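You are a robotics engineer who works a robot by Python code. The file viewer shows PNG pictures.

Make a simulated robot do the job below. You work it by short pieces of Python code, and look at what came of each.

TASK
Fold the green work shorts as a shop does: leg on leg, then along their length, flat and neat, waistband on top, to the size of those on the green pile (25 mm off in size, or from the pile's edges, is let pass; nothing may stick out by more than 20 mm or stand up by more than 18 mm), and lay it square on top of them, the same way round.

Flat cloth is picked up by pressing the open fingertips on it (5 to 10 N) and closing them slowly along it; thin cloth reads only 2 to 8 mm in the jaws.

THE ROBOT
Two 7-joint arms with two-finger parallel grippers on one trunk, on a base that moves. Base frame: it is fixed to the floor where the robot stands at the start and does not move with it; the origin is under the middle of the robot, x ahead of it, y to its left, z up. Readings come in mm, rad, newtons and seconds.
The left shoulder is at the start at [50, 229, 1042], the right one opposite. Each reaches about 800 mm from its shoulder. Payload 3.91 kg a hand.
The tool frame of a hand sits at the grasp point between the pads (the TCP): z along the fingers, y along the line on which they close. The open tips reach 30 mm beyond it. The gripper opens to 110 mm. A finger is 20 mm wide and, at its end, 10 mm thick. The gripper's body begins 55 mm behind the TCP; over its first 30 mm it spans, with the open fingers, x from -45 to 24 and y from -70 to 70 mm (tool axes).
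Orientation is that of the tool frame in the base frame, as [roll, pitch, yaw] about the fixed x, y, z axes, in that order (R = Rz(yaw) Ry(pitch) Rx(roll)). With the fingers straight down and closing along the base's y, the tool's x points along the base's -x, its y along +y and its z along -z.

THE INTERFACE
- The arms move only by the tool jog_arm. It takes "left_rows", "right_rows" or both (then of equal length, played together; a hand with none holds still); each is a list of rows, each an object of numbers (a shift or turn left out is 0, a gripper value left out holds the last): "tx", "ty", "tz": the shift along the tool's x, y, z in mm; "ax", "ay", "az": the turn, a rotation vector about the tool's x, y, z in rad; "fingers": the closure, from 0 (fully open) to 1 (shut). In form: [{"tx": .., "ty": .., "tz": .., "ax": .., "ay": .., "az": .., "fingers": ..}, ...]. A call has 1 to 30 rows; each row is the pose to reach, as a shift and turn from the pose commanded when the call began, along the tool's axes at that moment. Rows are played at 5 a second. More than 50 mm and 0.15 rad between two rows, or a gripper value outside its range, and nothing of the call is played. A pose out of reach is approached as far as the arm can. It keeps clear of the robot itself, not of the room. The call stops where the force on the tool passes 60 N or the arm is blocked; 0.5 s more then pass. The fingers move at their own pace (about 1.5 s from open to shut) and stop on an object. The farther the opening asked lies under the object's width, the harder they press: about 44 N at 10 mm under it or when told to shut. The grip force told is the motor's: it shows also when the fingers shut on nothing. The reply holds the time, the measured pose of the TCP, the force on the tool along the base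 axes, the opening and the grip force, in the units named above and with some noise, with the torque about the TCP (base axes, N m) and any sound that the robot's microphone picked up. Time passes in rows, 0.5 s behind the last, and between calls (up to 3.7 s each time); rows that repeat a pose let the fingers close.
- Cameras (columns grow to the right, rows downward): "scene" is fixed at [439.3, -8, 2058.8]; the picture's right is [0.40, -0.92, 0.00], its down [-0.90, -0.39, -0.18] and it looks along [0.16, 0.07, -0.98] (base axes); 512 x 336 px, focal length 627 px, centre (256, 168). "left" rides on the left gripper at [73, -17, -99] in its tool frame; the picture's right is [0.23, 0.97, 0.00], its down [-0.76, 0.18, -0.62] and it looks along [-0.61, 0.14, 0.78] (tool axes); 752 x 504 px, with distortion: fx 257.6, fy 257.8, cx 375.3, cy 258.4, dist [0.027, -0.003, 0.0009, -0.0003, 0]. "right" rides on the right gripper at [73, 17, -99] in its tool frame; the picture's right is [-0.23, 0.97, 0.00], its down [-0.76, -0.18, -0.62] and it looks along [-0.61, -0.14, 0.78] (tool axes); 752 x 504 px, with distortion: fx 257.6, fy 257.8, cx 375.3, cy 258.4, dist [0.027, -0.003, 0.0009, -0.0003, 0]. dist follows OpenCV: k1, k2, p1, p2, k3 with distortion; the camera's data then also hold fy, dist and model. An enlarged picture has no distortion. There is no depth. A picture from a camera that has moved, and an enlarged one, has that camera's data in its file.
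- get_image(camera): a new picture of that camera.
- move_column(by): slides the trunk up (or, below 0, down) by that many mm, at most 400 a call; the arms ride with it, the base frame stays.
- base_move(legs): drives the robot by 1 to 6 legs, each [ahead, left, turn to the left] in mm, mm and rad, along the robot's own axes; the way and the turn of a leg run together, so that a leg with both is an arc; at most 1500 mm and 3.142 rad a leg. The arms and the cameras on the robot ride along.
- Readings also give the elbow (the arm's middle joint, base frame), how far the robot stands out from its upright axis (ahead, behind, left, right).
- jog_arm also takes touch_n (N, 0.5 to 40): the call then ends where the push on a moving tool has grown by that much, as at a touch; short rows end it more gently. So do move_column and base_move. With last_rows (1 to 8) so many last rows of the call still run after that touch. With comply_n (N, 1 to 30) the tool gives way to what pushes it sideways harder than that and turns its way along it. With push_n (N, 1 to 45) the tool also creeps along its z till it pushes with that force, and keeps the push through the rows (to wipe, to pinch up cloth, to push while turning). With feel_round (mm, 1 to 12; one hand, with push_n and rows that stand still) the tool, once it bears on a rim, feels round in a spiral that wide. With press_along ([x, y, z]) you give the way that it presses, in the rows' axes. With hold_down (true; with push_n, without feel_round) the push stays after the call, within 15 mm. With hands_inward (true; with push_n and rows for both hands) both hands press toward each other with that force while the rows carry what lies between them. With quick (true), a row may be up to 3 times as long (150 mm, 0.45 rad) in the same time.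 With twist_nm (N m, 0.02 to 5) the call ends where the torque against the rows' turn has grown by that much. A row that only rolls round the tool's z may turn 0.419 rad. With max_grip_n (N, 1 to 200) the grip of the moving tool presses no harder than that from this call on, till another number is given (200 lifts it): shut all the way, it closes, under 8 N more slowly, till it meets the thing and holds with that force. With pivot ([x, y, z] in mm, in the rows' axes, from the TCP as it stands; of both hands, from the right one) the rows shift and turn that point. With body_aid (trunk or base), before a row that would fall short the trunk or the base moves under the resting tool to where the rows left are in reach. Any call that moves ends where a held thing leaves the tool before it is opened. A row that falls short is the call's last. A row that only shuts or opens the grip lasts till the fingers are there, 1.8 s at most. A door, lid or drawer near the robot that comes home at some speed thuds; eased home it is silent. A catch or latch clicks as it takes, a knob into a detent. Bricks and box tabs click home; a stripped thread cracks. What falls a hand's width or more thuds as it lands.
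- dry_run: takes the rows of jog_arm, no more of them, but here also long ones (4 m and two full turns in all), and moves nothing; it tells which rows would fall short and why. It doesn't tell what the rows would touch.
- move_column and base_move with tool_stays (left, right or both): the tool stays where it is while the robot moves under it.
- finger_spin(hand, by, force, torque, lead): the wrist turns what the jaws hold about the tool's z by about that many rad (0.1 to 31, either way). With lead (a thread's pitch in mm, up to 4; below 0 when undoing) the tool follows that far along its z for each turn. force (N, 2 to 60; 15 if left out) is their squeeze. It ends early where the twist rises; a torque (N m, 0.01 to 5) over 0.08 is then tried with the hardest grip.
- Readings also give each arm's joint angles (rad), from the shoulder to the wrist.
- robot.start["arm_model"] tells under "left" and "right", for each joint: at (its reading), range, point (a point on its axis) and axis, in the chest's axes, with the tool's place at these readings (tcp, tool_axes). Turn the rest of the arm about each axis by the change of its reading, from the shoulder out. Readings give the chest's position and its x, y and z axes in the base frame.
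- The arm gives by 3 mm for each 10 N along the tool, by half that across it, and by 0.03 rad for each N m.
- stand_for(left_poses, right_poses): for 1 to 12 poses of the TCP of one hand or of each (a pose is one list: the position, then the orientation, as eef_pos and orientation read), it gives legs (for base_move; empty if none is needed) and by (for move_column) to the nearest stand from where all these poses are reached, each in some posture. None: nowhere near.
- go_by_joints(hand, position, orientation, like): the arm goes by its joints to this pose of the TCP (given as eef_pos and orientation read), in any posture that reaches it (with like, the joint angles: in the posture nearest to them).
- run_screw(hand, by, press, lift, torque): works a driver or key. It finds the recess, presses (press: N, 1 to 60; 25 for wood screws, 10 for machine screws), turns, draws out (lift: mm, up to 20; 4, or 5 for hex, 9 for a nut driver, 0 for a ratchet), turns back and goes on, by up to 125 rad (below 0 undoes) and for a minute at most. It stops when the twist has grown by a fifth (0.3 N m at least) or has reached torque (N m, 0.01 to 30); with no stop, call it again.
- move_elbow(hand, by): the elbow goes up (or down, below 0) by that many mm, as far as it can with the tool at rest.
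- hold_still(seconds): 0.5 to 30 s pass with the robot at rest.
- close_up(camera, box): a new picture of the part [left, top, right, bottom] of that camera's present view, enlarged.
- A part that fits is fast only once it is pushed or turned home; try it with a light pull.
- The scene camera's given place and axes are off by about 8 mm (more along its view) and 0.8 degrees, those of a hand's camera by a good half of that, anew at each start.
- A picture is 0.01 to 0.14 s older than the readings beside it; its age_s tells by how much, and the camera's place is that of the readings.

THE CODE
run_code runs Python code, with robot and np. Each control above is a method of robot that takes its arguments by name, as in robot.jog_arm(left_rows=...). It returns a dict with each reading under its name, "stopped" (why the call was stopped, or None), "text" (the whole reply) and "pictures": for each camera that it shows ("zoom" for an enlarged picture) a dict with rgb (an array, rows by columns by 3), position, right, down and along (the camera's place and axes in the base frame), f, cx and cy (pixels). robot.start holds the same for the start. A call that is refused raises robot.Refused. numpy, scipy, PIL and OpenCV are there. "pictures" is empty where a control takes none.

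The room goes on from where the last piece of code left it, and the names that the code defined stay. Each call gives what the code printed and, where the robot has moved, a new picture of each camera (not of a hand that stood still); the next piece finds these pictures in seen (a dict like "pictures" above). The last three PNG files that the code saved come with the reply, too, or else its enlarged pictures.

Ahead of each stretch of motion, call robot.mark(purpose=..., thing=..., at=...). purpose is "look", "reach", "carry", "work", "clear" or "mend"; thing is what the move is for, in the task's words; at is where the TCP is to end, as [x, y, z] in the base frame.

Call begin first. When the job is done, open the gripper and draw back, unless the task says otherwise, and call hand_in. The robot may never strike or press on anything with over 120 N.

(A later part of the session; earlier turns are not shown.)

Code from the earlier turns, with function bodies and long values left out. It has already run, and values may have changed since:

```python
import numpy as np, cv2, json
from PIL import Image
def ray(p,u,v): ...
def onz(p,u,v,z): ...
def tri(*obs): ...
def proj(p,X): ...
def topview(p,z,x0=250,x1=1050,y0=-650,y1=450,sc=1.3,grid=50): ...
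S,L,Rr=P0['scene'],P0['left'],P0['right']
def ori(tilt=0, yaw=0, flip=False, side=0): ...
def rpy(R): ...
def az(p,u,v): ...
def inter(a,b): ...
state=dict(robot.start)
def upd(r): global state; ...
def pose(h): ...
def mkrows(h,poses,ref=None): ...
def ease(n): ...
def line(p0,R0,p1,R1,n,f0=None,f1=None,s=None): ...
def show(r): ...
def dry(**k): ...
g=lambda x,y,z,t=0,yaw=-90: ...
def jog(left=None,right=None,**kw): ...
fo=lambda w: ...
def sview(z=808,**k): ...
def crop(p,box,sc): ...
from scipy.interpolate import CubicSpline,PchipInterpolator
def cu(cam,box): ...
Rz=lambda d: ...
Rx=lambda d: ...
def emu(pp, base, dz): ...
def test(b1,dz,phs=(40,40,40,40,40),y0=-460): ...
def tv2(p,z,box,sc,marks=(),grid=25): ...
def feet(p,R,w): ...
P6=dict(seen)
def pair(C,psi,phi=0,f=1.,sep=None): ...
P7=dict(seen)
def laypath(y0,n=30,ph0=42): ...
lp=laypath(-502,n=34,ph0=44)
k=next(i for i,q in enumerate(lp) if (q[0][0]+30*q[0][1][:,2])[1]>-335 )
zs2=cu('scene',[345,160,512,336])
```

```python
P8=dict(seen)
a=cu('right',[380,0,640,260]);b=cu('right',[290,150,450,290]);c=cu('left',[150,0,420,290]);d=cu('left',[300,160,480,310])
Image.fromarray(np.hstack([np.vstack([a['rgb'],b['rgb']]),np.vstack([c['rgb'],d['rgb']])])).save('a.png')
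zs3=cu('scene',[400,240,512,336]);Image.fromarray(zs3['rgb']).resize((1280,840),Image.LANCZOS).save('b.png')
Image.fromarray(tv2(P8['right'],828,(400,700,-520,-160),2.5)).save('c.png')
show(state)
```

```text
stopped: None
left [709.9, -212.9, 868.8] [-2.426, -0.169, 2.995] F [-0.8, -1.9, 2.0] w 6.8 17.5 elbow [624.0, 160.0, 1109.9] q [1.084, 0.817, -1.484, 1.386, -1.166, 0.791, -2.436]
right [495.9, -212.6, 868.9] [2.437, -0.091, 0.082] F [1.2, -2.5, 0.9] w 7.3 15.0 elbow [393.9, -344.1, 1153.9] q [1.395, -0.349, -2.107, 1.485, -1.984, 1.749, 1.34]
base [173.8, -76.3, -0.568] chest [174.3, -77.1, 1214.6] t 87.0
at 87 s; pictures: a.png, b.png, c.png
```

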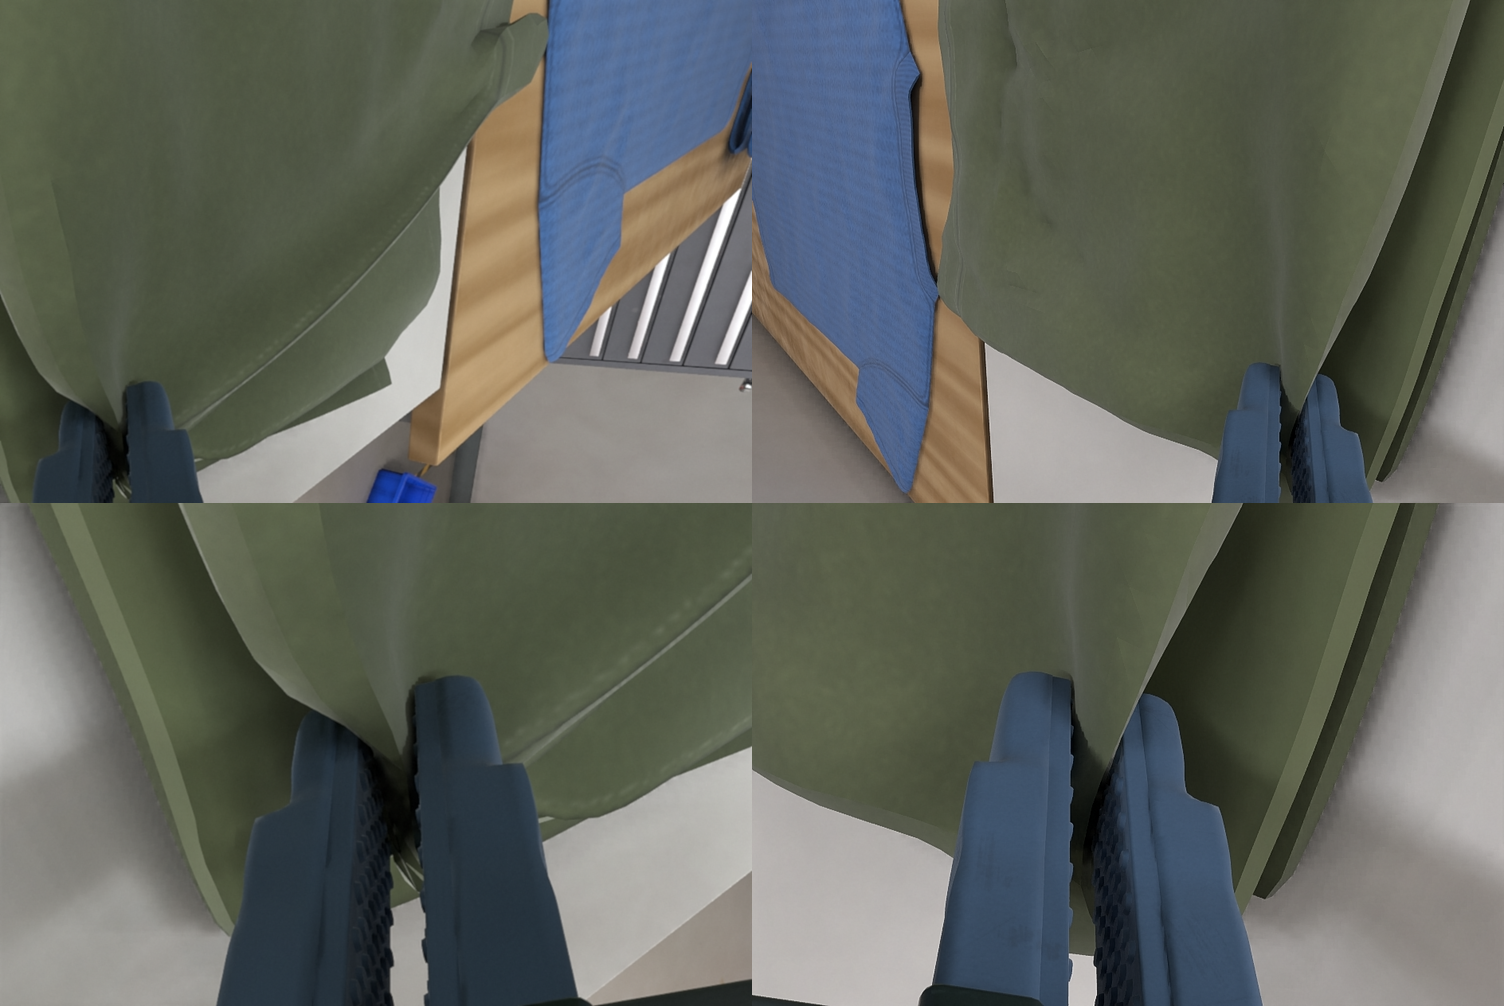

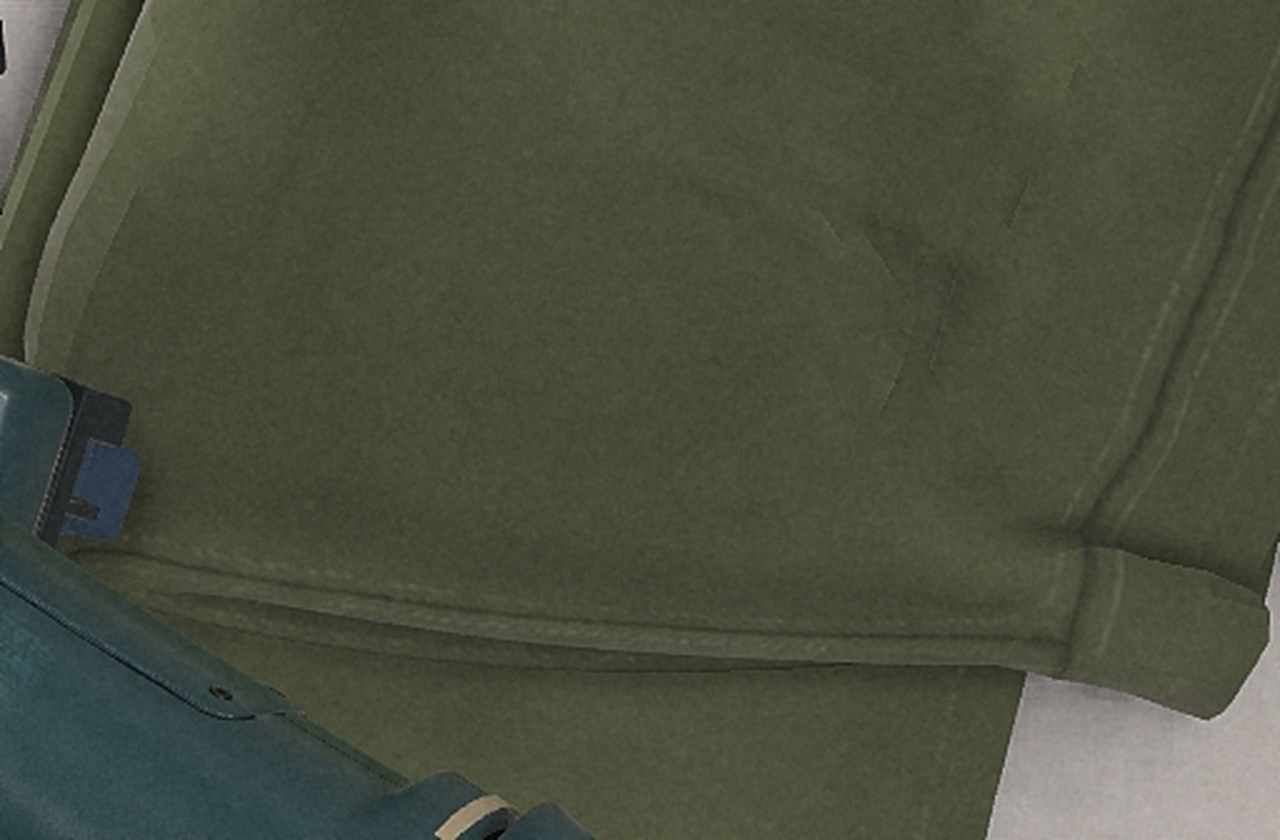

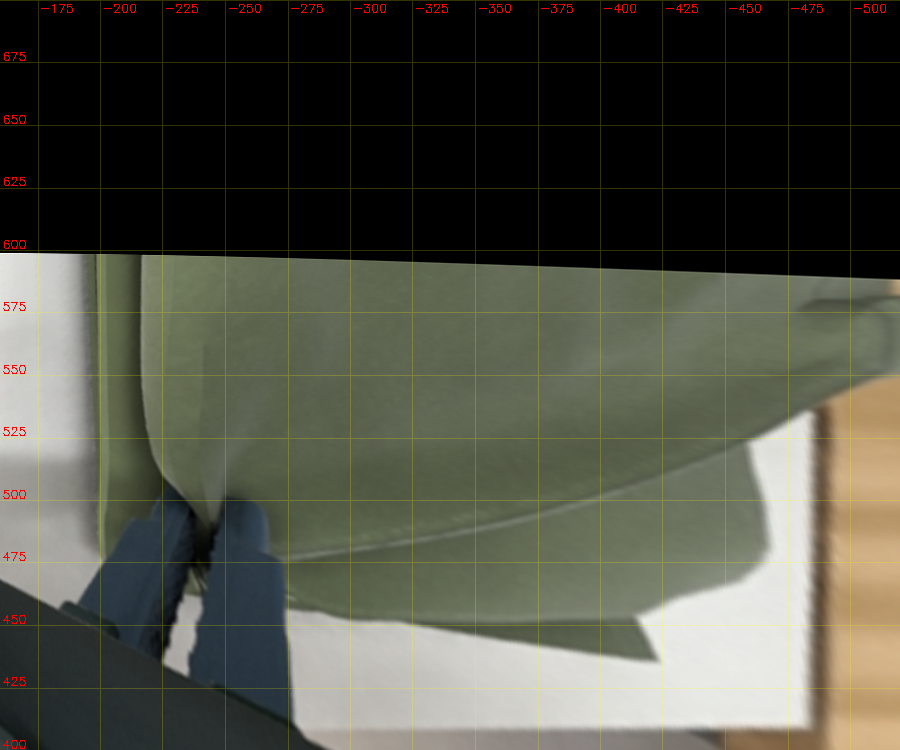

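```python
def rel(y,z,ph,w):
    # keep the lower finger's pad on the same track while the jaws open
    sh=(w-7)/2 if w>7 else 0
    c=np.array([601.5,y,z])+sh*np.array([0,-np.cos(np.radians(ph)),np.sin(np.radians(ph))])
    return pair(c,-180,ph,f=fo(w))
shift=[rel(-229,849,40,0),rel(-225,850,40,0),rel(-222,849,40,0)]
out=[rel(*a) for a in((-222,848,40,14),(-222,848,40,26),(-220,848,40,38),(-214,850,39,40),(-204,855,37,40),(-192,863,34,40),(-180,876,30,40),(-172,895,26,40),(-170,918,22,40),(-172,938,19,40))]
d=dry(left=[q[0] for q in shift+out],right=[q[1] for q in shift+out]);print(d)
```

```text
every row is in reach
at 87 s; pictures: scene
```

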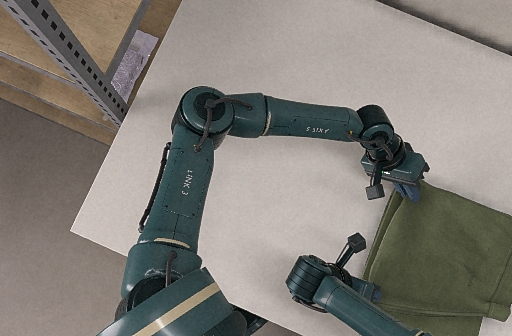

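```python
robot.mark(purpose='carry',thing='folded green work shorts square on the green pile',at=[709,-203,871])
r=jog([q[0] for q in shift],[q[1] for q in shift])
robot.mark(purpose='clear',thing='folded green work shorts',at=[709,-178,971])
r=jog([q[0] for q in out],[q[1] for q in out])
zs4=cu('scene',[345,160,512,336])
Image.fromarray(tv2(zs4,845,(400,780,-520,-160),2.5)).save('a.png')
```

```text
stopped: None
left [709.1, -202.3, 870.9] [-2.431, -0.175, 2.997] F [-0.5, -1.6, 0.9] w 6.6 18.5 elbow [622.8, 169.2, 1112.9] q [1.084, 0.848, -1.482, 1.412, -1.166, 0.798, -2.433]
right [496.1, -202.6, 871.7] [2.438, -0.1, 0.083] F [0.7, -1.8, -0.4] w 7.0 14.3 elbow [395.0, -337.0, 1154.1] q [1.391, -0.372, -2.1, 1.473, -1.979, 1.758, 1.347]
base [173.8, -76.3, -0.568] chest [174.4, -76.8, 1214.5] t 88.1
stopped: None
left [710.1, -178.7, 970.7] [-2.812, -0.214, 3.065] F [-0.3, 0.2, 0.4] w 40.5 0.1 elbow [641.9, 157.1, 1182.2] q [1.422, 0.848, -1.569, 1.529, -1.332, 1.239, -2.002]
right [496.6, -178.5, 971.2] [2.812, -0.114, 0.037] F [0.5, -0.4, -0.4] w 39.8 0.0 elbow [385.9, -401.0, 1198.9] q [1.531, -0.162, -1.747, 1.731, -1.831, 1.7, 1.319]
base [173.7, -76.3, -0.568] chest [174.4, -76.8, 1214.5] t 90.6
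at 91 s; pictures: scene, right, left, a.png
```

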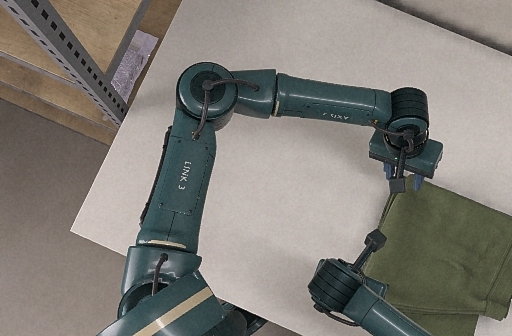

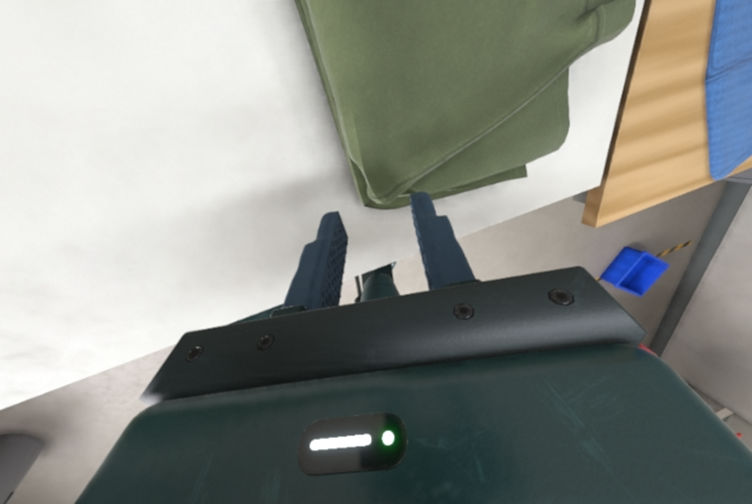

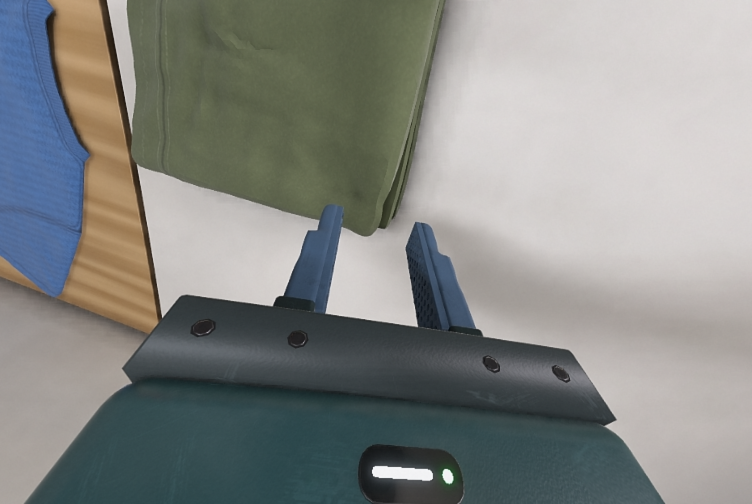

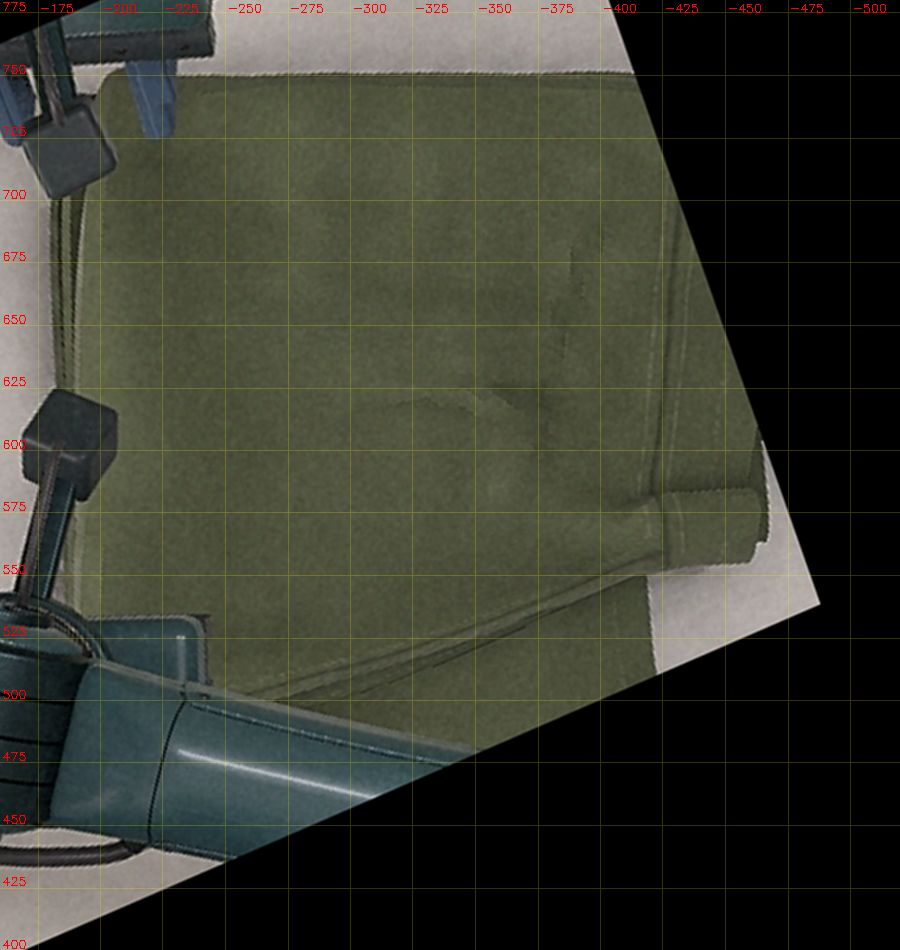

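```python
P9=dict(seen)
r1=cu('right',[500,0,660,110]);r2=cu('right',[320,100,590,230]);l1=cu('left',[100,40,260,200]);l2=cu('left',[320,100,460,250])
Image.fromarray(np.hstack([np.vstack([r1['rgb'],r2['rgb']]),np.vstack([l1['rgb'],l2['rgb']])])).save('a.png')
s5=cu('scene',[432,280,512,336]);Image.fromarray(s5['rgb']).resize((1024,672),Image.LANCZOS).save('b.png')
Image.fromarray(np.vstack([tv2(P9['left'],850,(590,780,-520,-160),2.8),tv2(P9['right'],845,(400,610,-520,-160),2.8)])).save('c.png')
for p in (r1,l1,s5): print({k:v for k,v in p.items() if k in('position','f','cx','cy')})
```

```text
{'position': array([ 557.7, -159.9, 1077.7]), 'f': 1201.1, 'cx': -551.5, 'cy': 1175.1}
{'position': array([ 661.2, -159.4, 1082.5]), 'f': 825.8, 'cx': 986.6, 'cy': 686.3}
{'position': array([ 439.3,   -8. , 2058.8]), 'f': 3761.9, 'cx': -1024.0, 'cy': -672.0}
at 91 s; pictures: a.png, b.png, c.png
```

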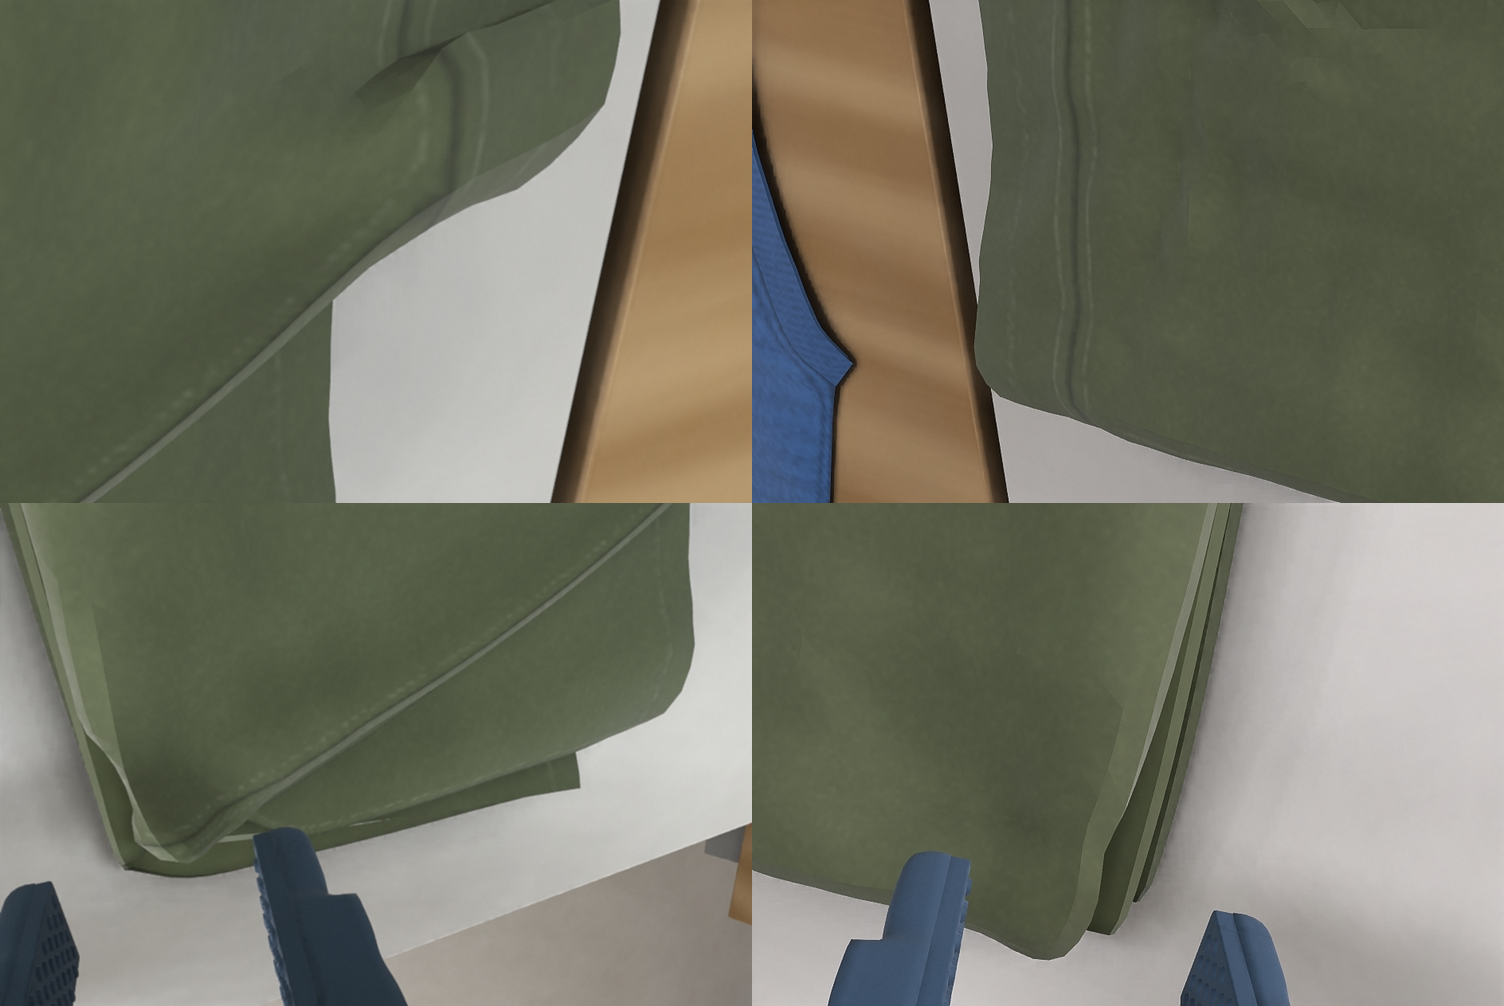

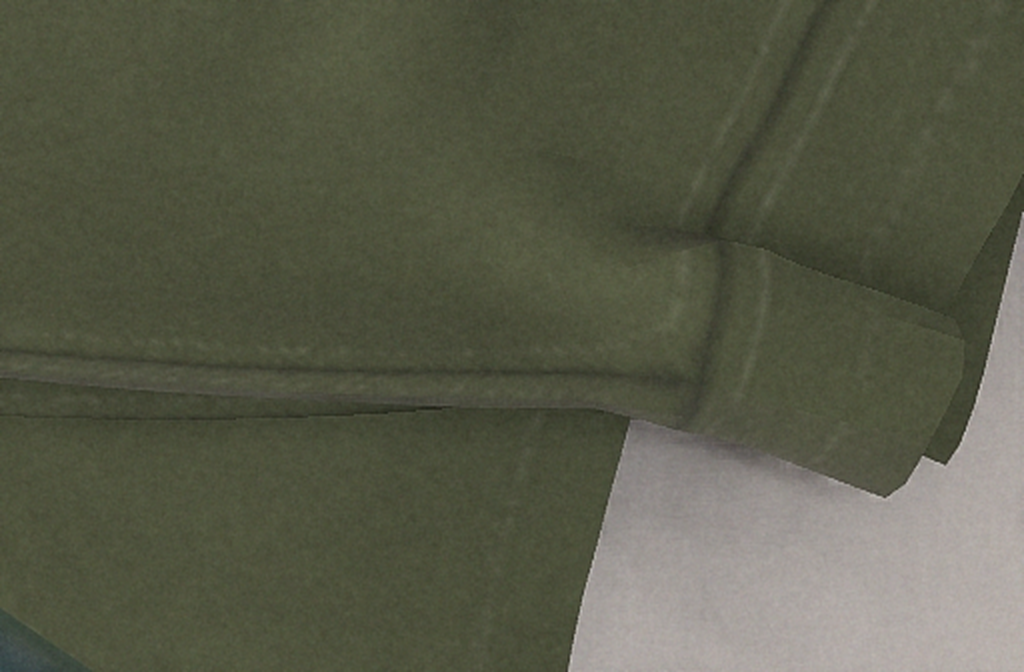

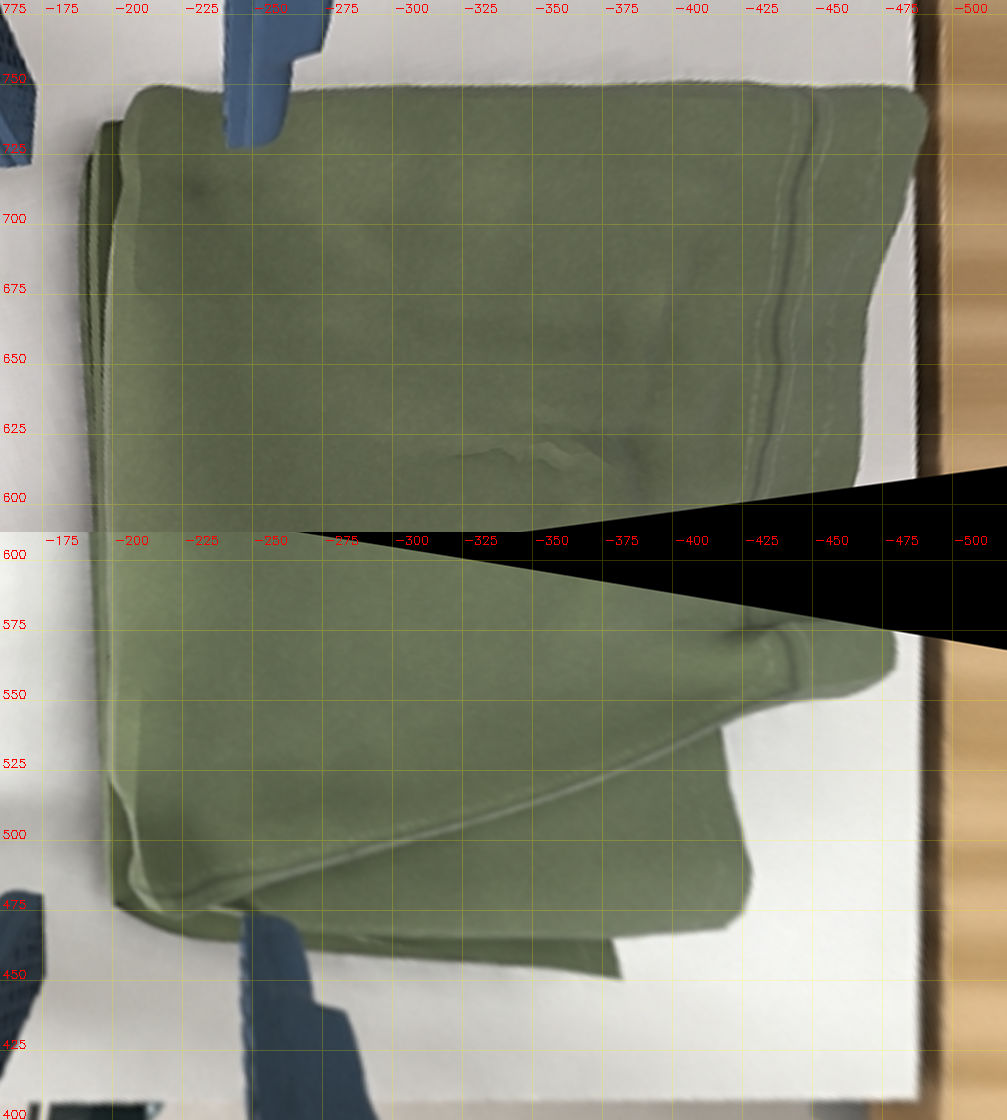

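```python
# shift of the cloth between the two moments, from the scene camera
A=topview(zs2,855,540,700,-465,-330,4,0);B=topview(zs4,855,540,700,-465,-330,4,0)
ga,gb=[cv2.cvtColor(x,cv2.COLOR_RGB2GRAY).astype(np.float32) for x in(A,B)]
t=ga[330:600,330:470];res=cv2.matchTemplate(gb[290:640,260:500],t,cv2.TM_CCOEFF_NORMED);_,mx,_,loc=cv2.minMaxLoc(res)
print('shift y,x',-(loc[0]-70)/4,-(loc[1]-40)/4,mx)
def enh(im): 
    g=cv2.cvtColor(im,cv2.COLOR_RGB2GRAY);return cv2.cvtColor(np.clip((g.astype(float)-55)*3.6,0,255).astype(np.uint8),cv2.COLOR_GRAY2RGB)
rows=[]
for z in(850,860):
    rows.append(np.hstack([tv2(p,z,(600,770,-520,-380),2.6) for p in(P8['left'],P9['left'],zs4)]))
Image.fromarray(np.vstack(rows)).save('a.png')
rows=[]
for z in(850,860):
    rows.append(np.hstack([tv2(p,z,(440,610,-520,-380),2.6) for p in(P8['right'],P9['right'],zs4)]))
Image.fromarray(np.vstack(rows)).save('b.png')
```

```text
shift y,x 7.25 0.25 0.7393172979354858
at 91 s; pictures: a.png, b.png
```

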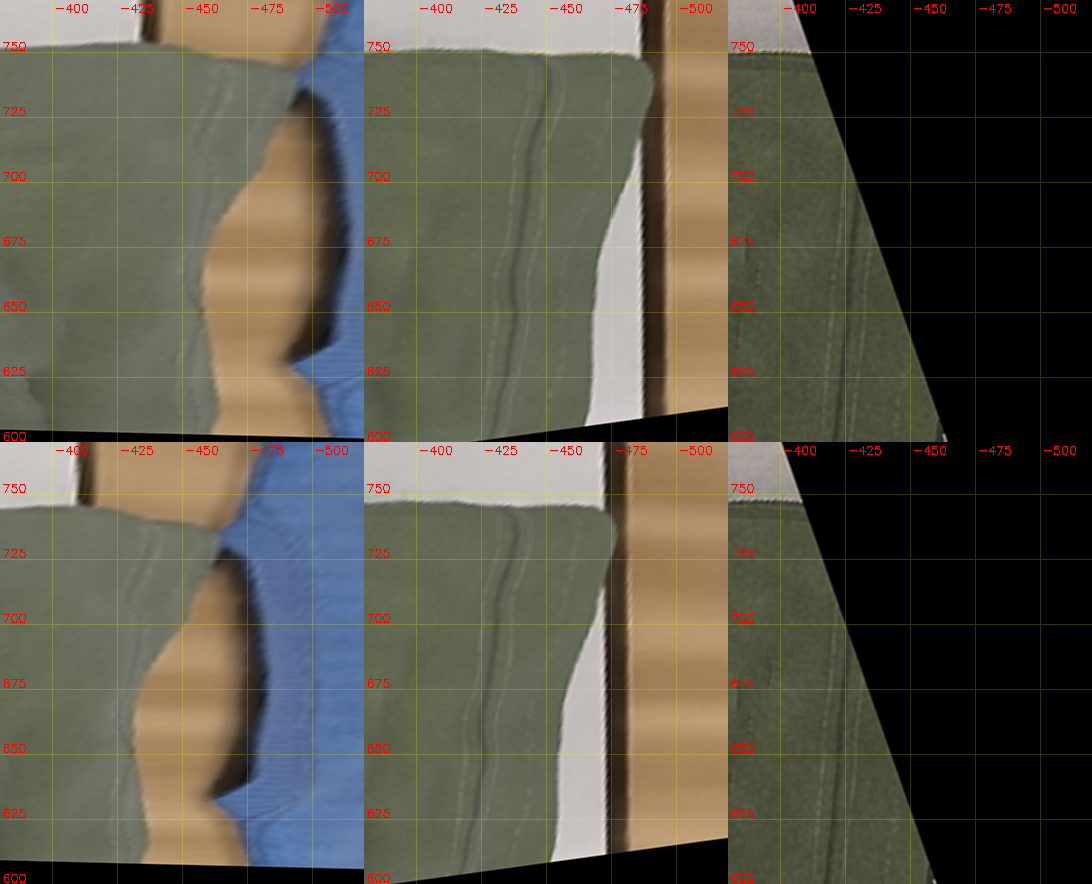

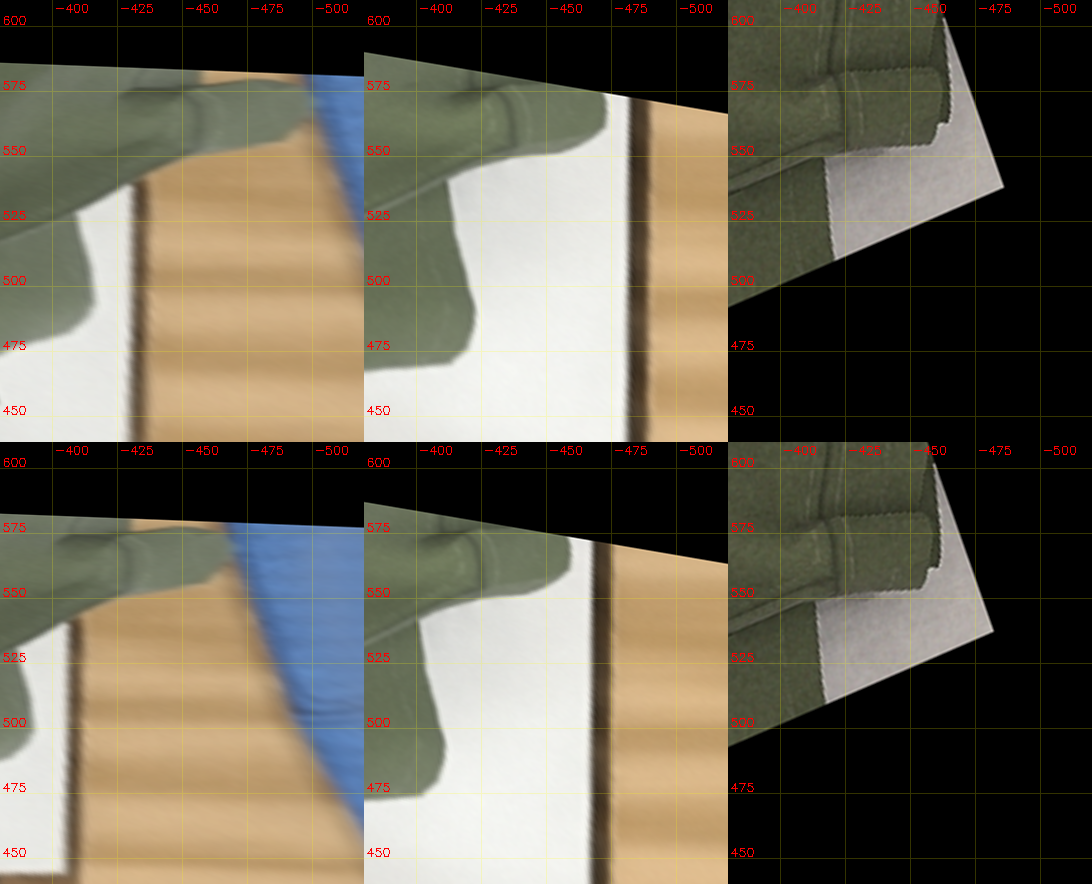

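```python
print(P6['left']['position'],P7['left']['position'],P7['right']['position'],P6['right']['position'])
rows=[]
for z in(828,838):
    rows.append(np.hstack([tv2(p,z,(420,770,-500,-360),1.7) for p in(P6['left'],P7['left'],P6['right'],P7['right'],S)]))
Image.fromarray(np.vstack(rows)).save('a.png')
```

```text
[ 535.4   74.8 1222.1] [ 659.2 -377.7 1228.3] [ 557.1 -380.9 1224.6] [ 637.    88.2 1217.2]
at 91 s; pictures: a.png
```

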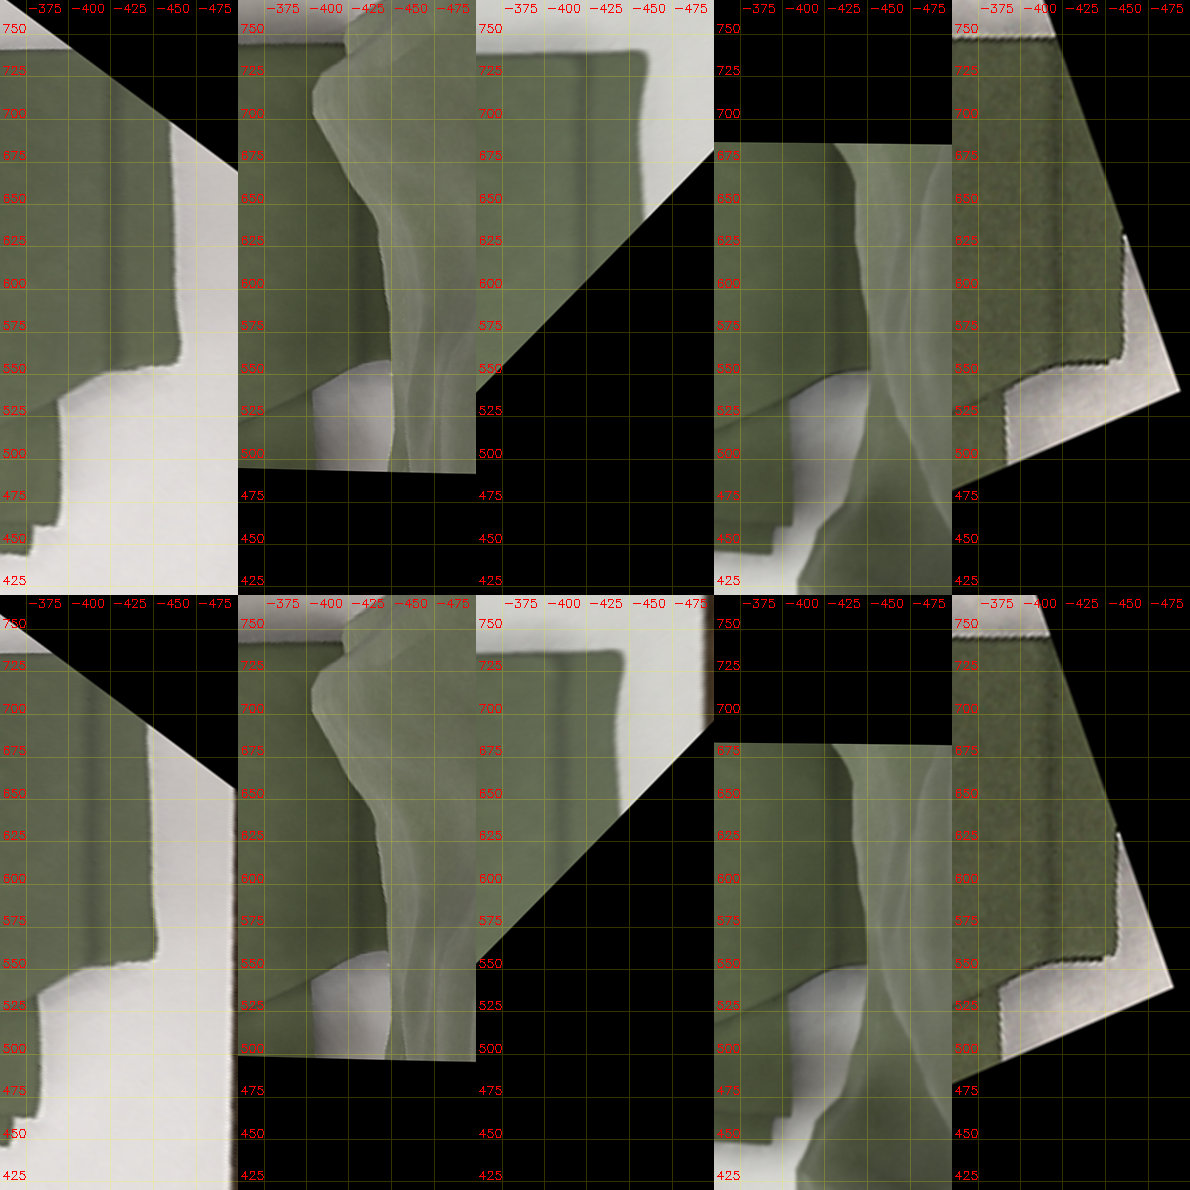

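```python
def aim(az,dip):
    a,d=np.radians([az,dip]);z=np.array([np.cos(a)*np.cos(d),np.sin(a)*np.cos(d),-np.sin(d)]);x=np.array([np.cos(a)*np.sin(d),np.sin(a)*np.sin(d),np.cos(d)])
    return np.column_stack([x,np.cross(z,x),z])
p0,R0=pose('right')
for tgt,az_,dip in(([450,-565,900],55,25),([440,-560,905],50,30),([420,-545,915],45,33)):
    Rt=aim(az_,dip);n=20;s=ease(n)
    path=line(p0,R0,tgt,Rt,n,fo(40),fo(100))
    path=[(p+np.array([-15,0,35])*np.sin(np.pi*t),R,f) for (p,R,f),t in zip(path,s)]
    print(tgt,'cam',(np.array(tgt)+Rt@[73,17,-99]).round(),dry(right=path))
```

```text
[450, -565, 900] cam [ 430. -623. 1008.] every row is in reach
[440, -560, 905] cam [ 421. -609. 1018.] every row is in reach
[420, -545, 915] cam [ 401. -588. 1030.] every row is in reach
at 91 s; pictures: scene
```

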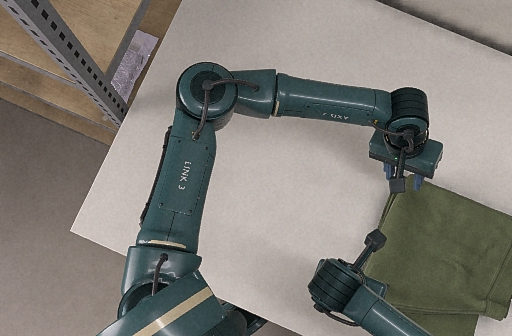

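```python
tgt=[455,-568,888];Rt=aim(56,22);n=22;s=ease(n)
path=line(p0,R0,tgt,Rt,n,fo(40),fo(110))
path=[(p+np.array([-15,0,40])*np.sin(np.pi*t),R,f) for (p,R,f),t in zip(path,s)]
d=dry(right=path);print(d)
if d.startswith('every'):
    robot.mark(purpose='look',thing='hems and waistband of the folded green work shorts',at=tgt)
    r=jog(right=path)
```

```text
every row is in reach
stopped: None
left [710.0, -178.6, 970.5] [-2.81, -0.215, 3.063] F [0.1, 0.2, 0.5] w 40.5 0.0 elbow [641.9, 157.1, 1184.0] q [1.426, 0.848, -1.58, 1.529, -1.326, 1.23, -2.005]
right [456.3, -567.4, 888.2] [3.135, -1.185, 0.99] F [0.6, 0.5, 5.4] w 110.0 0.0 elbow [125.1, -581.0, 1096.0] q [0.969, 0.864, -1.405, 0.984, -0.457, 1.278, -1.962]
base [173.8, -76.3, -0.568] chest [174.8, -76.7, 1215.9] t 95.5
at 95 s; pictures: scene, right
```

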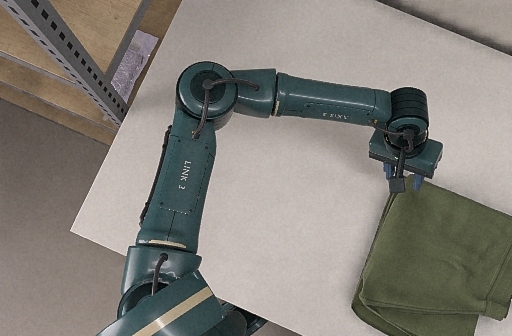

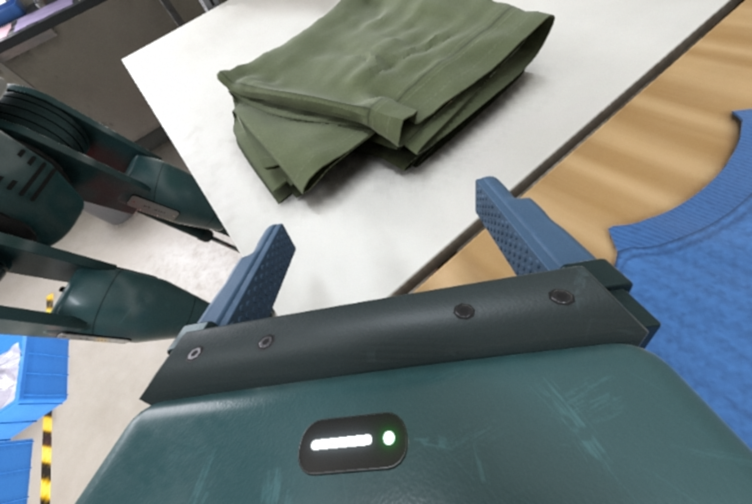

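```python
P10=dict(seen)
print(r['text'])
print('shirt sleeve tip',tri((P7['right'],436,213),(P8['right'],599,188)),'wood corner',tri((P9['right'],599,221),(P8['right'],540,232)))
v1=cu('right',[205,50,445,215]);v2=cu('right',[350,0,570,180])
Image.fromarray(v1['rgb']).resize((1504,1006),Image.LANCZOS).save('a.png');Image.fromarray(v2['rgb']).resize((1504,1006),Image.LANCZOS).save('b.png')
zs5=cu('scene',[345,160,512,336]);Image.fromarray(tv2(zs5,848,(400,780,-520,-160),2.5)).save('c.png')
```

```text
clock: 95.5
left_eef_pos: [710.0, -178.6, 970.5]
left_orientation: [-2.81, -0.215, 3.063]
left_force: [0.1, 0.2, 0.5]
left_torque: [-0.02, -0.01, 0.0]
left_gripper_width: 40.5
left_gripper_force: 0.0
left_joint angles: [1.426, 0.848, -1.58, 1.529, -1.326, 1.23, -2.005]
left_elbow: [641.9, 157.1, 1184.0]
right_eef_pos: [456.3, -567.4, 888.2]
right_orientation: [3.135, -1.185, 0.99]
right_force: [0.6, 0.5, 5.4]
right_torque: [-0.69, 0.36, 0.07]
right_gripper_width: 110.0
right_gripper_force: 0.0
right_joint angles: [0.969, 0.864, -1.405, 0.984, -0.457, 1.278, -1.962]
right_elbow: [125.1, -581.0, 1096.0]
right joints allow a turn about the tool's z of: [5.236, -1.047]
trunk travel left (down, up): [-434.0, 69.0]
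robot x, y, heading: [173.8, -76.3, -0.568]
stands out: [570.0, 300.0, 510.0, 520.0]
chest position: [174.8, -76.7, 1215.9]
chest axes: [[0.8424, -0.5388, 0.0], [0.5388, 0.8424, -0.0001], [0.0, 0.0001, 1.0]]
shirt sleeve tip (array([ 303. , -813.5,  798.7]), [1.0, 1.0]) wood corner (array([ 312.5, -574.3,  795. ]), [1.8, 1.8])
at 95 s; pictures: a.png, b.png, c.png
```

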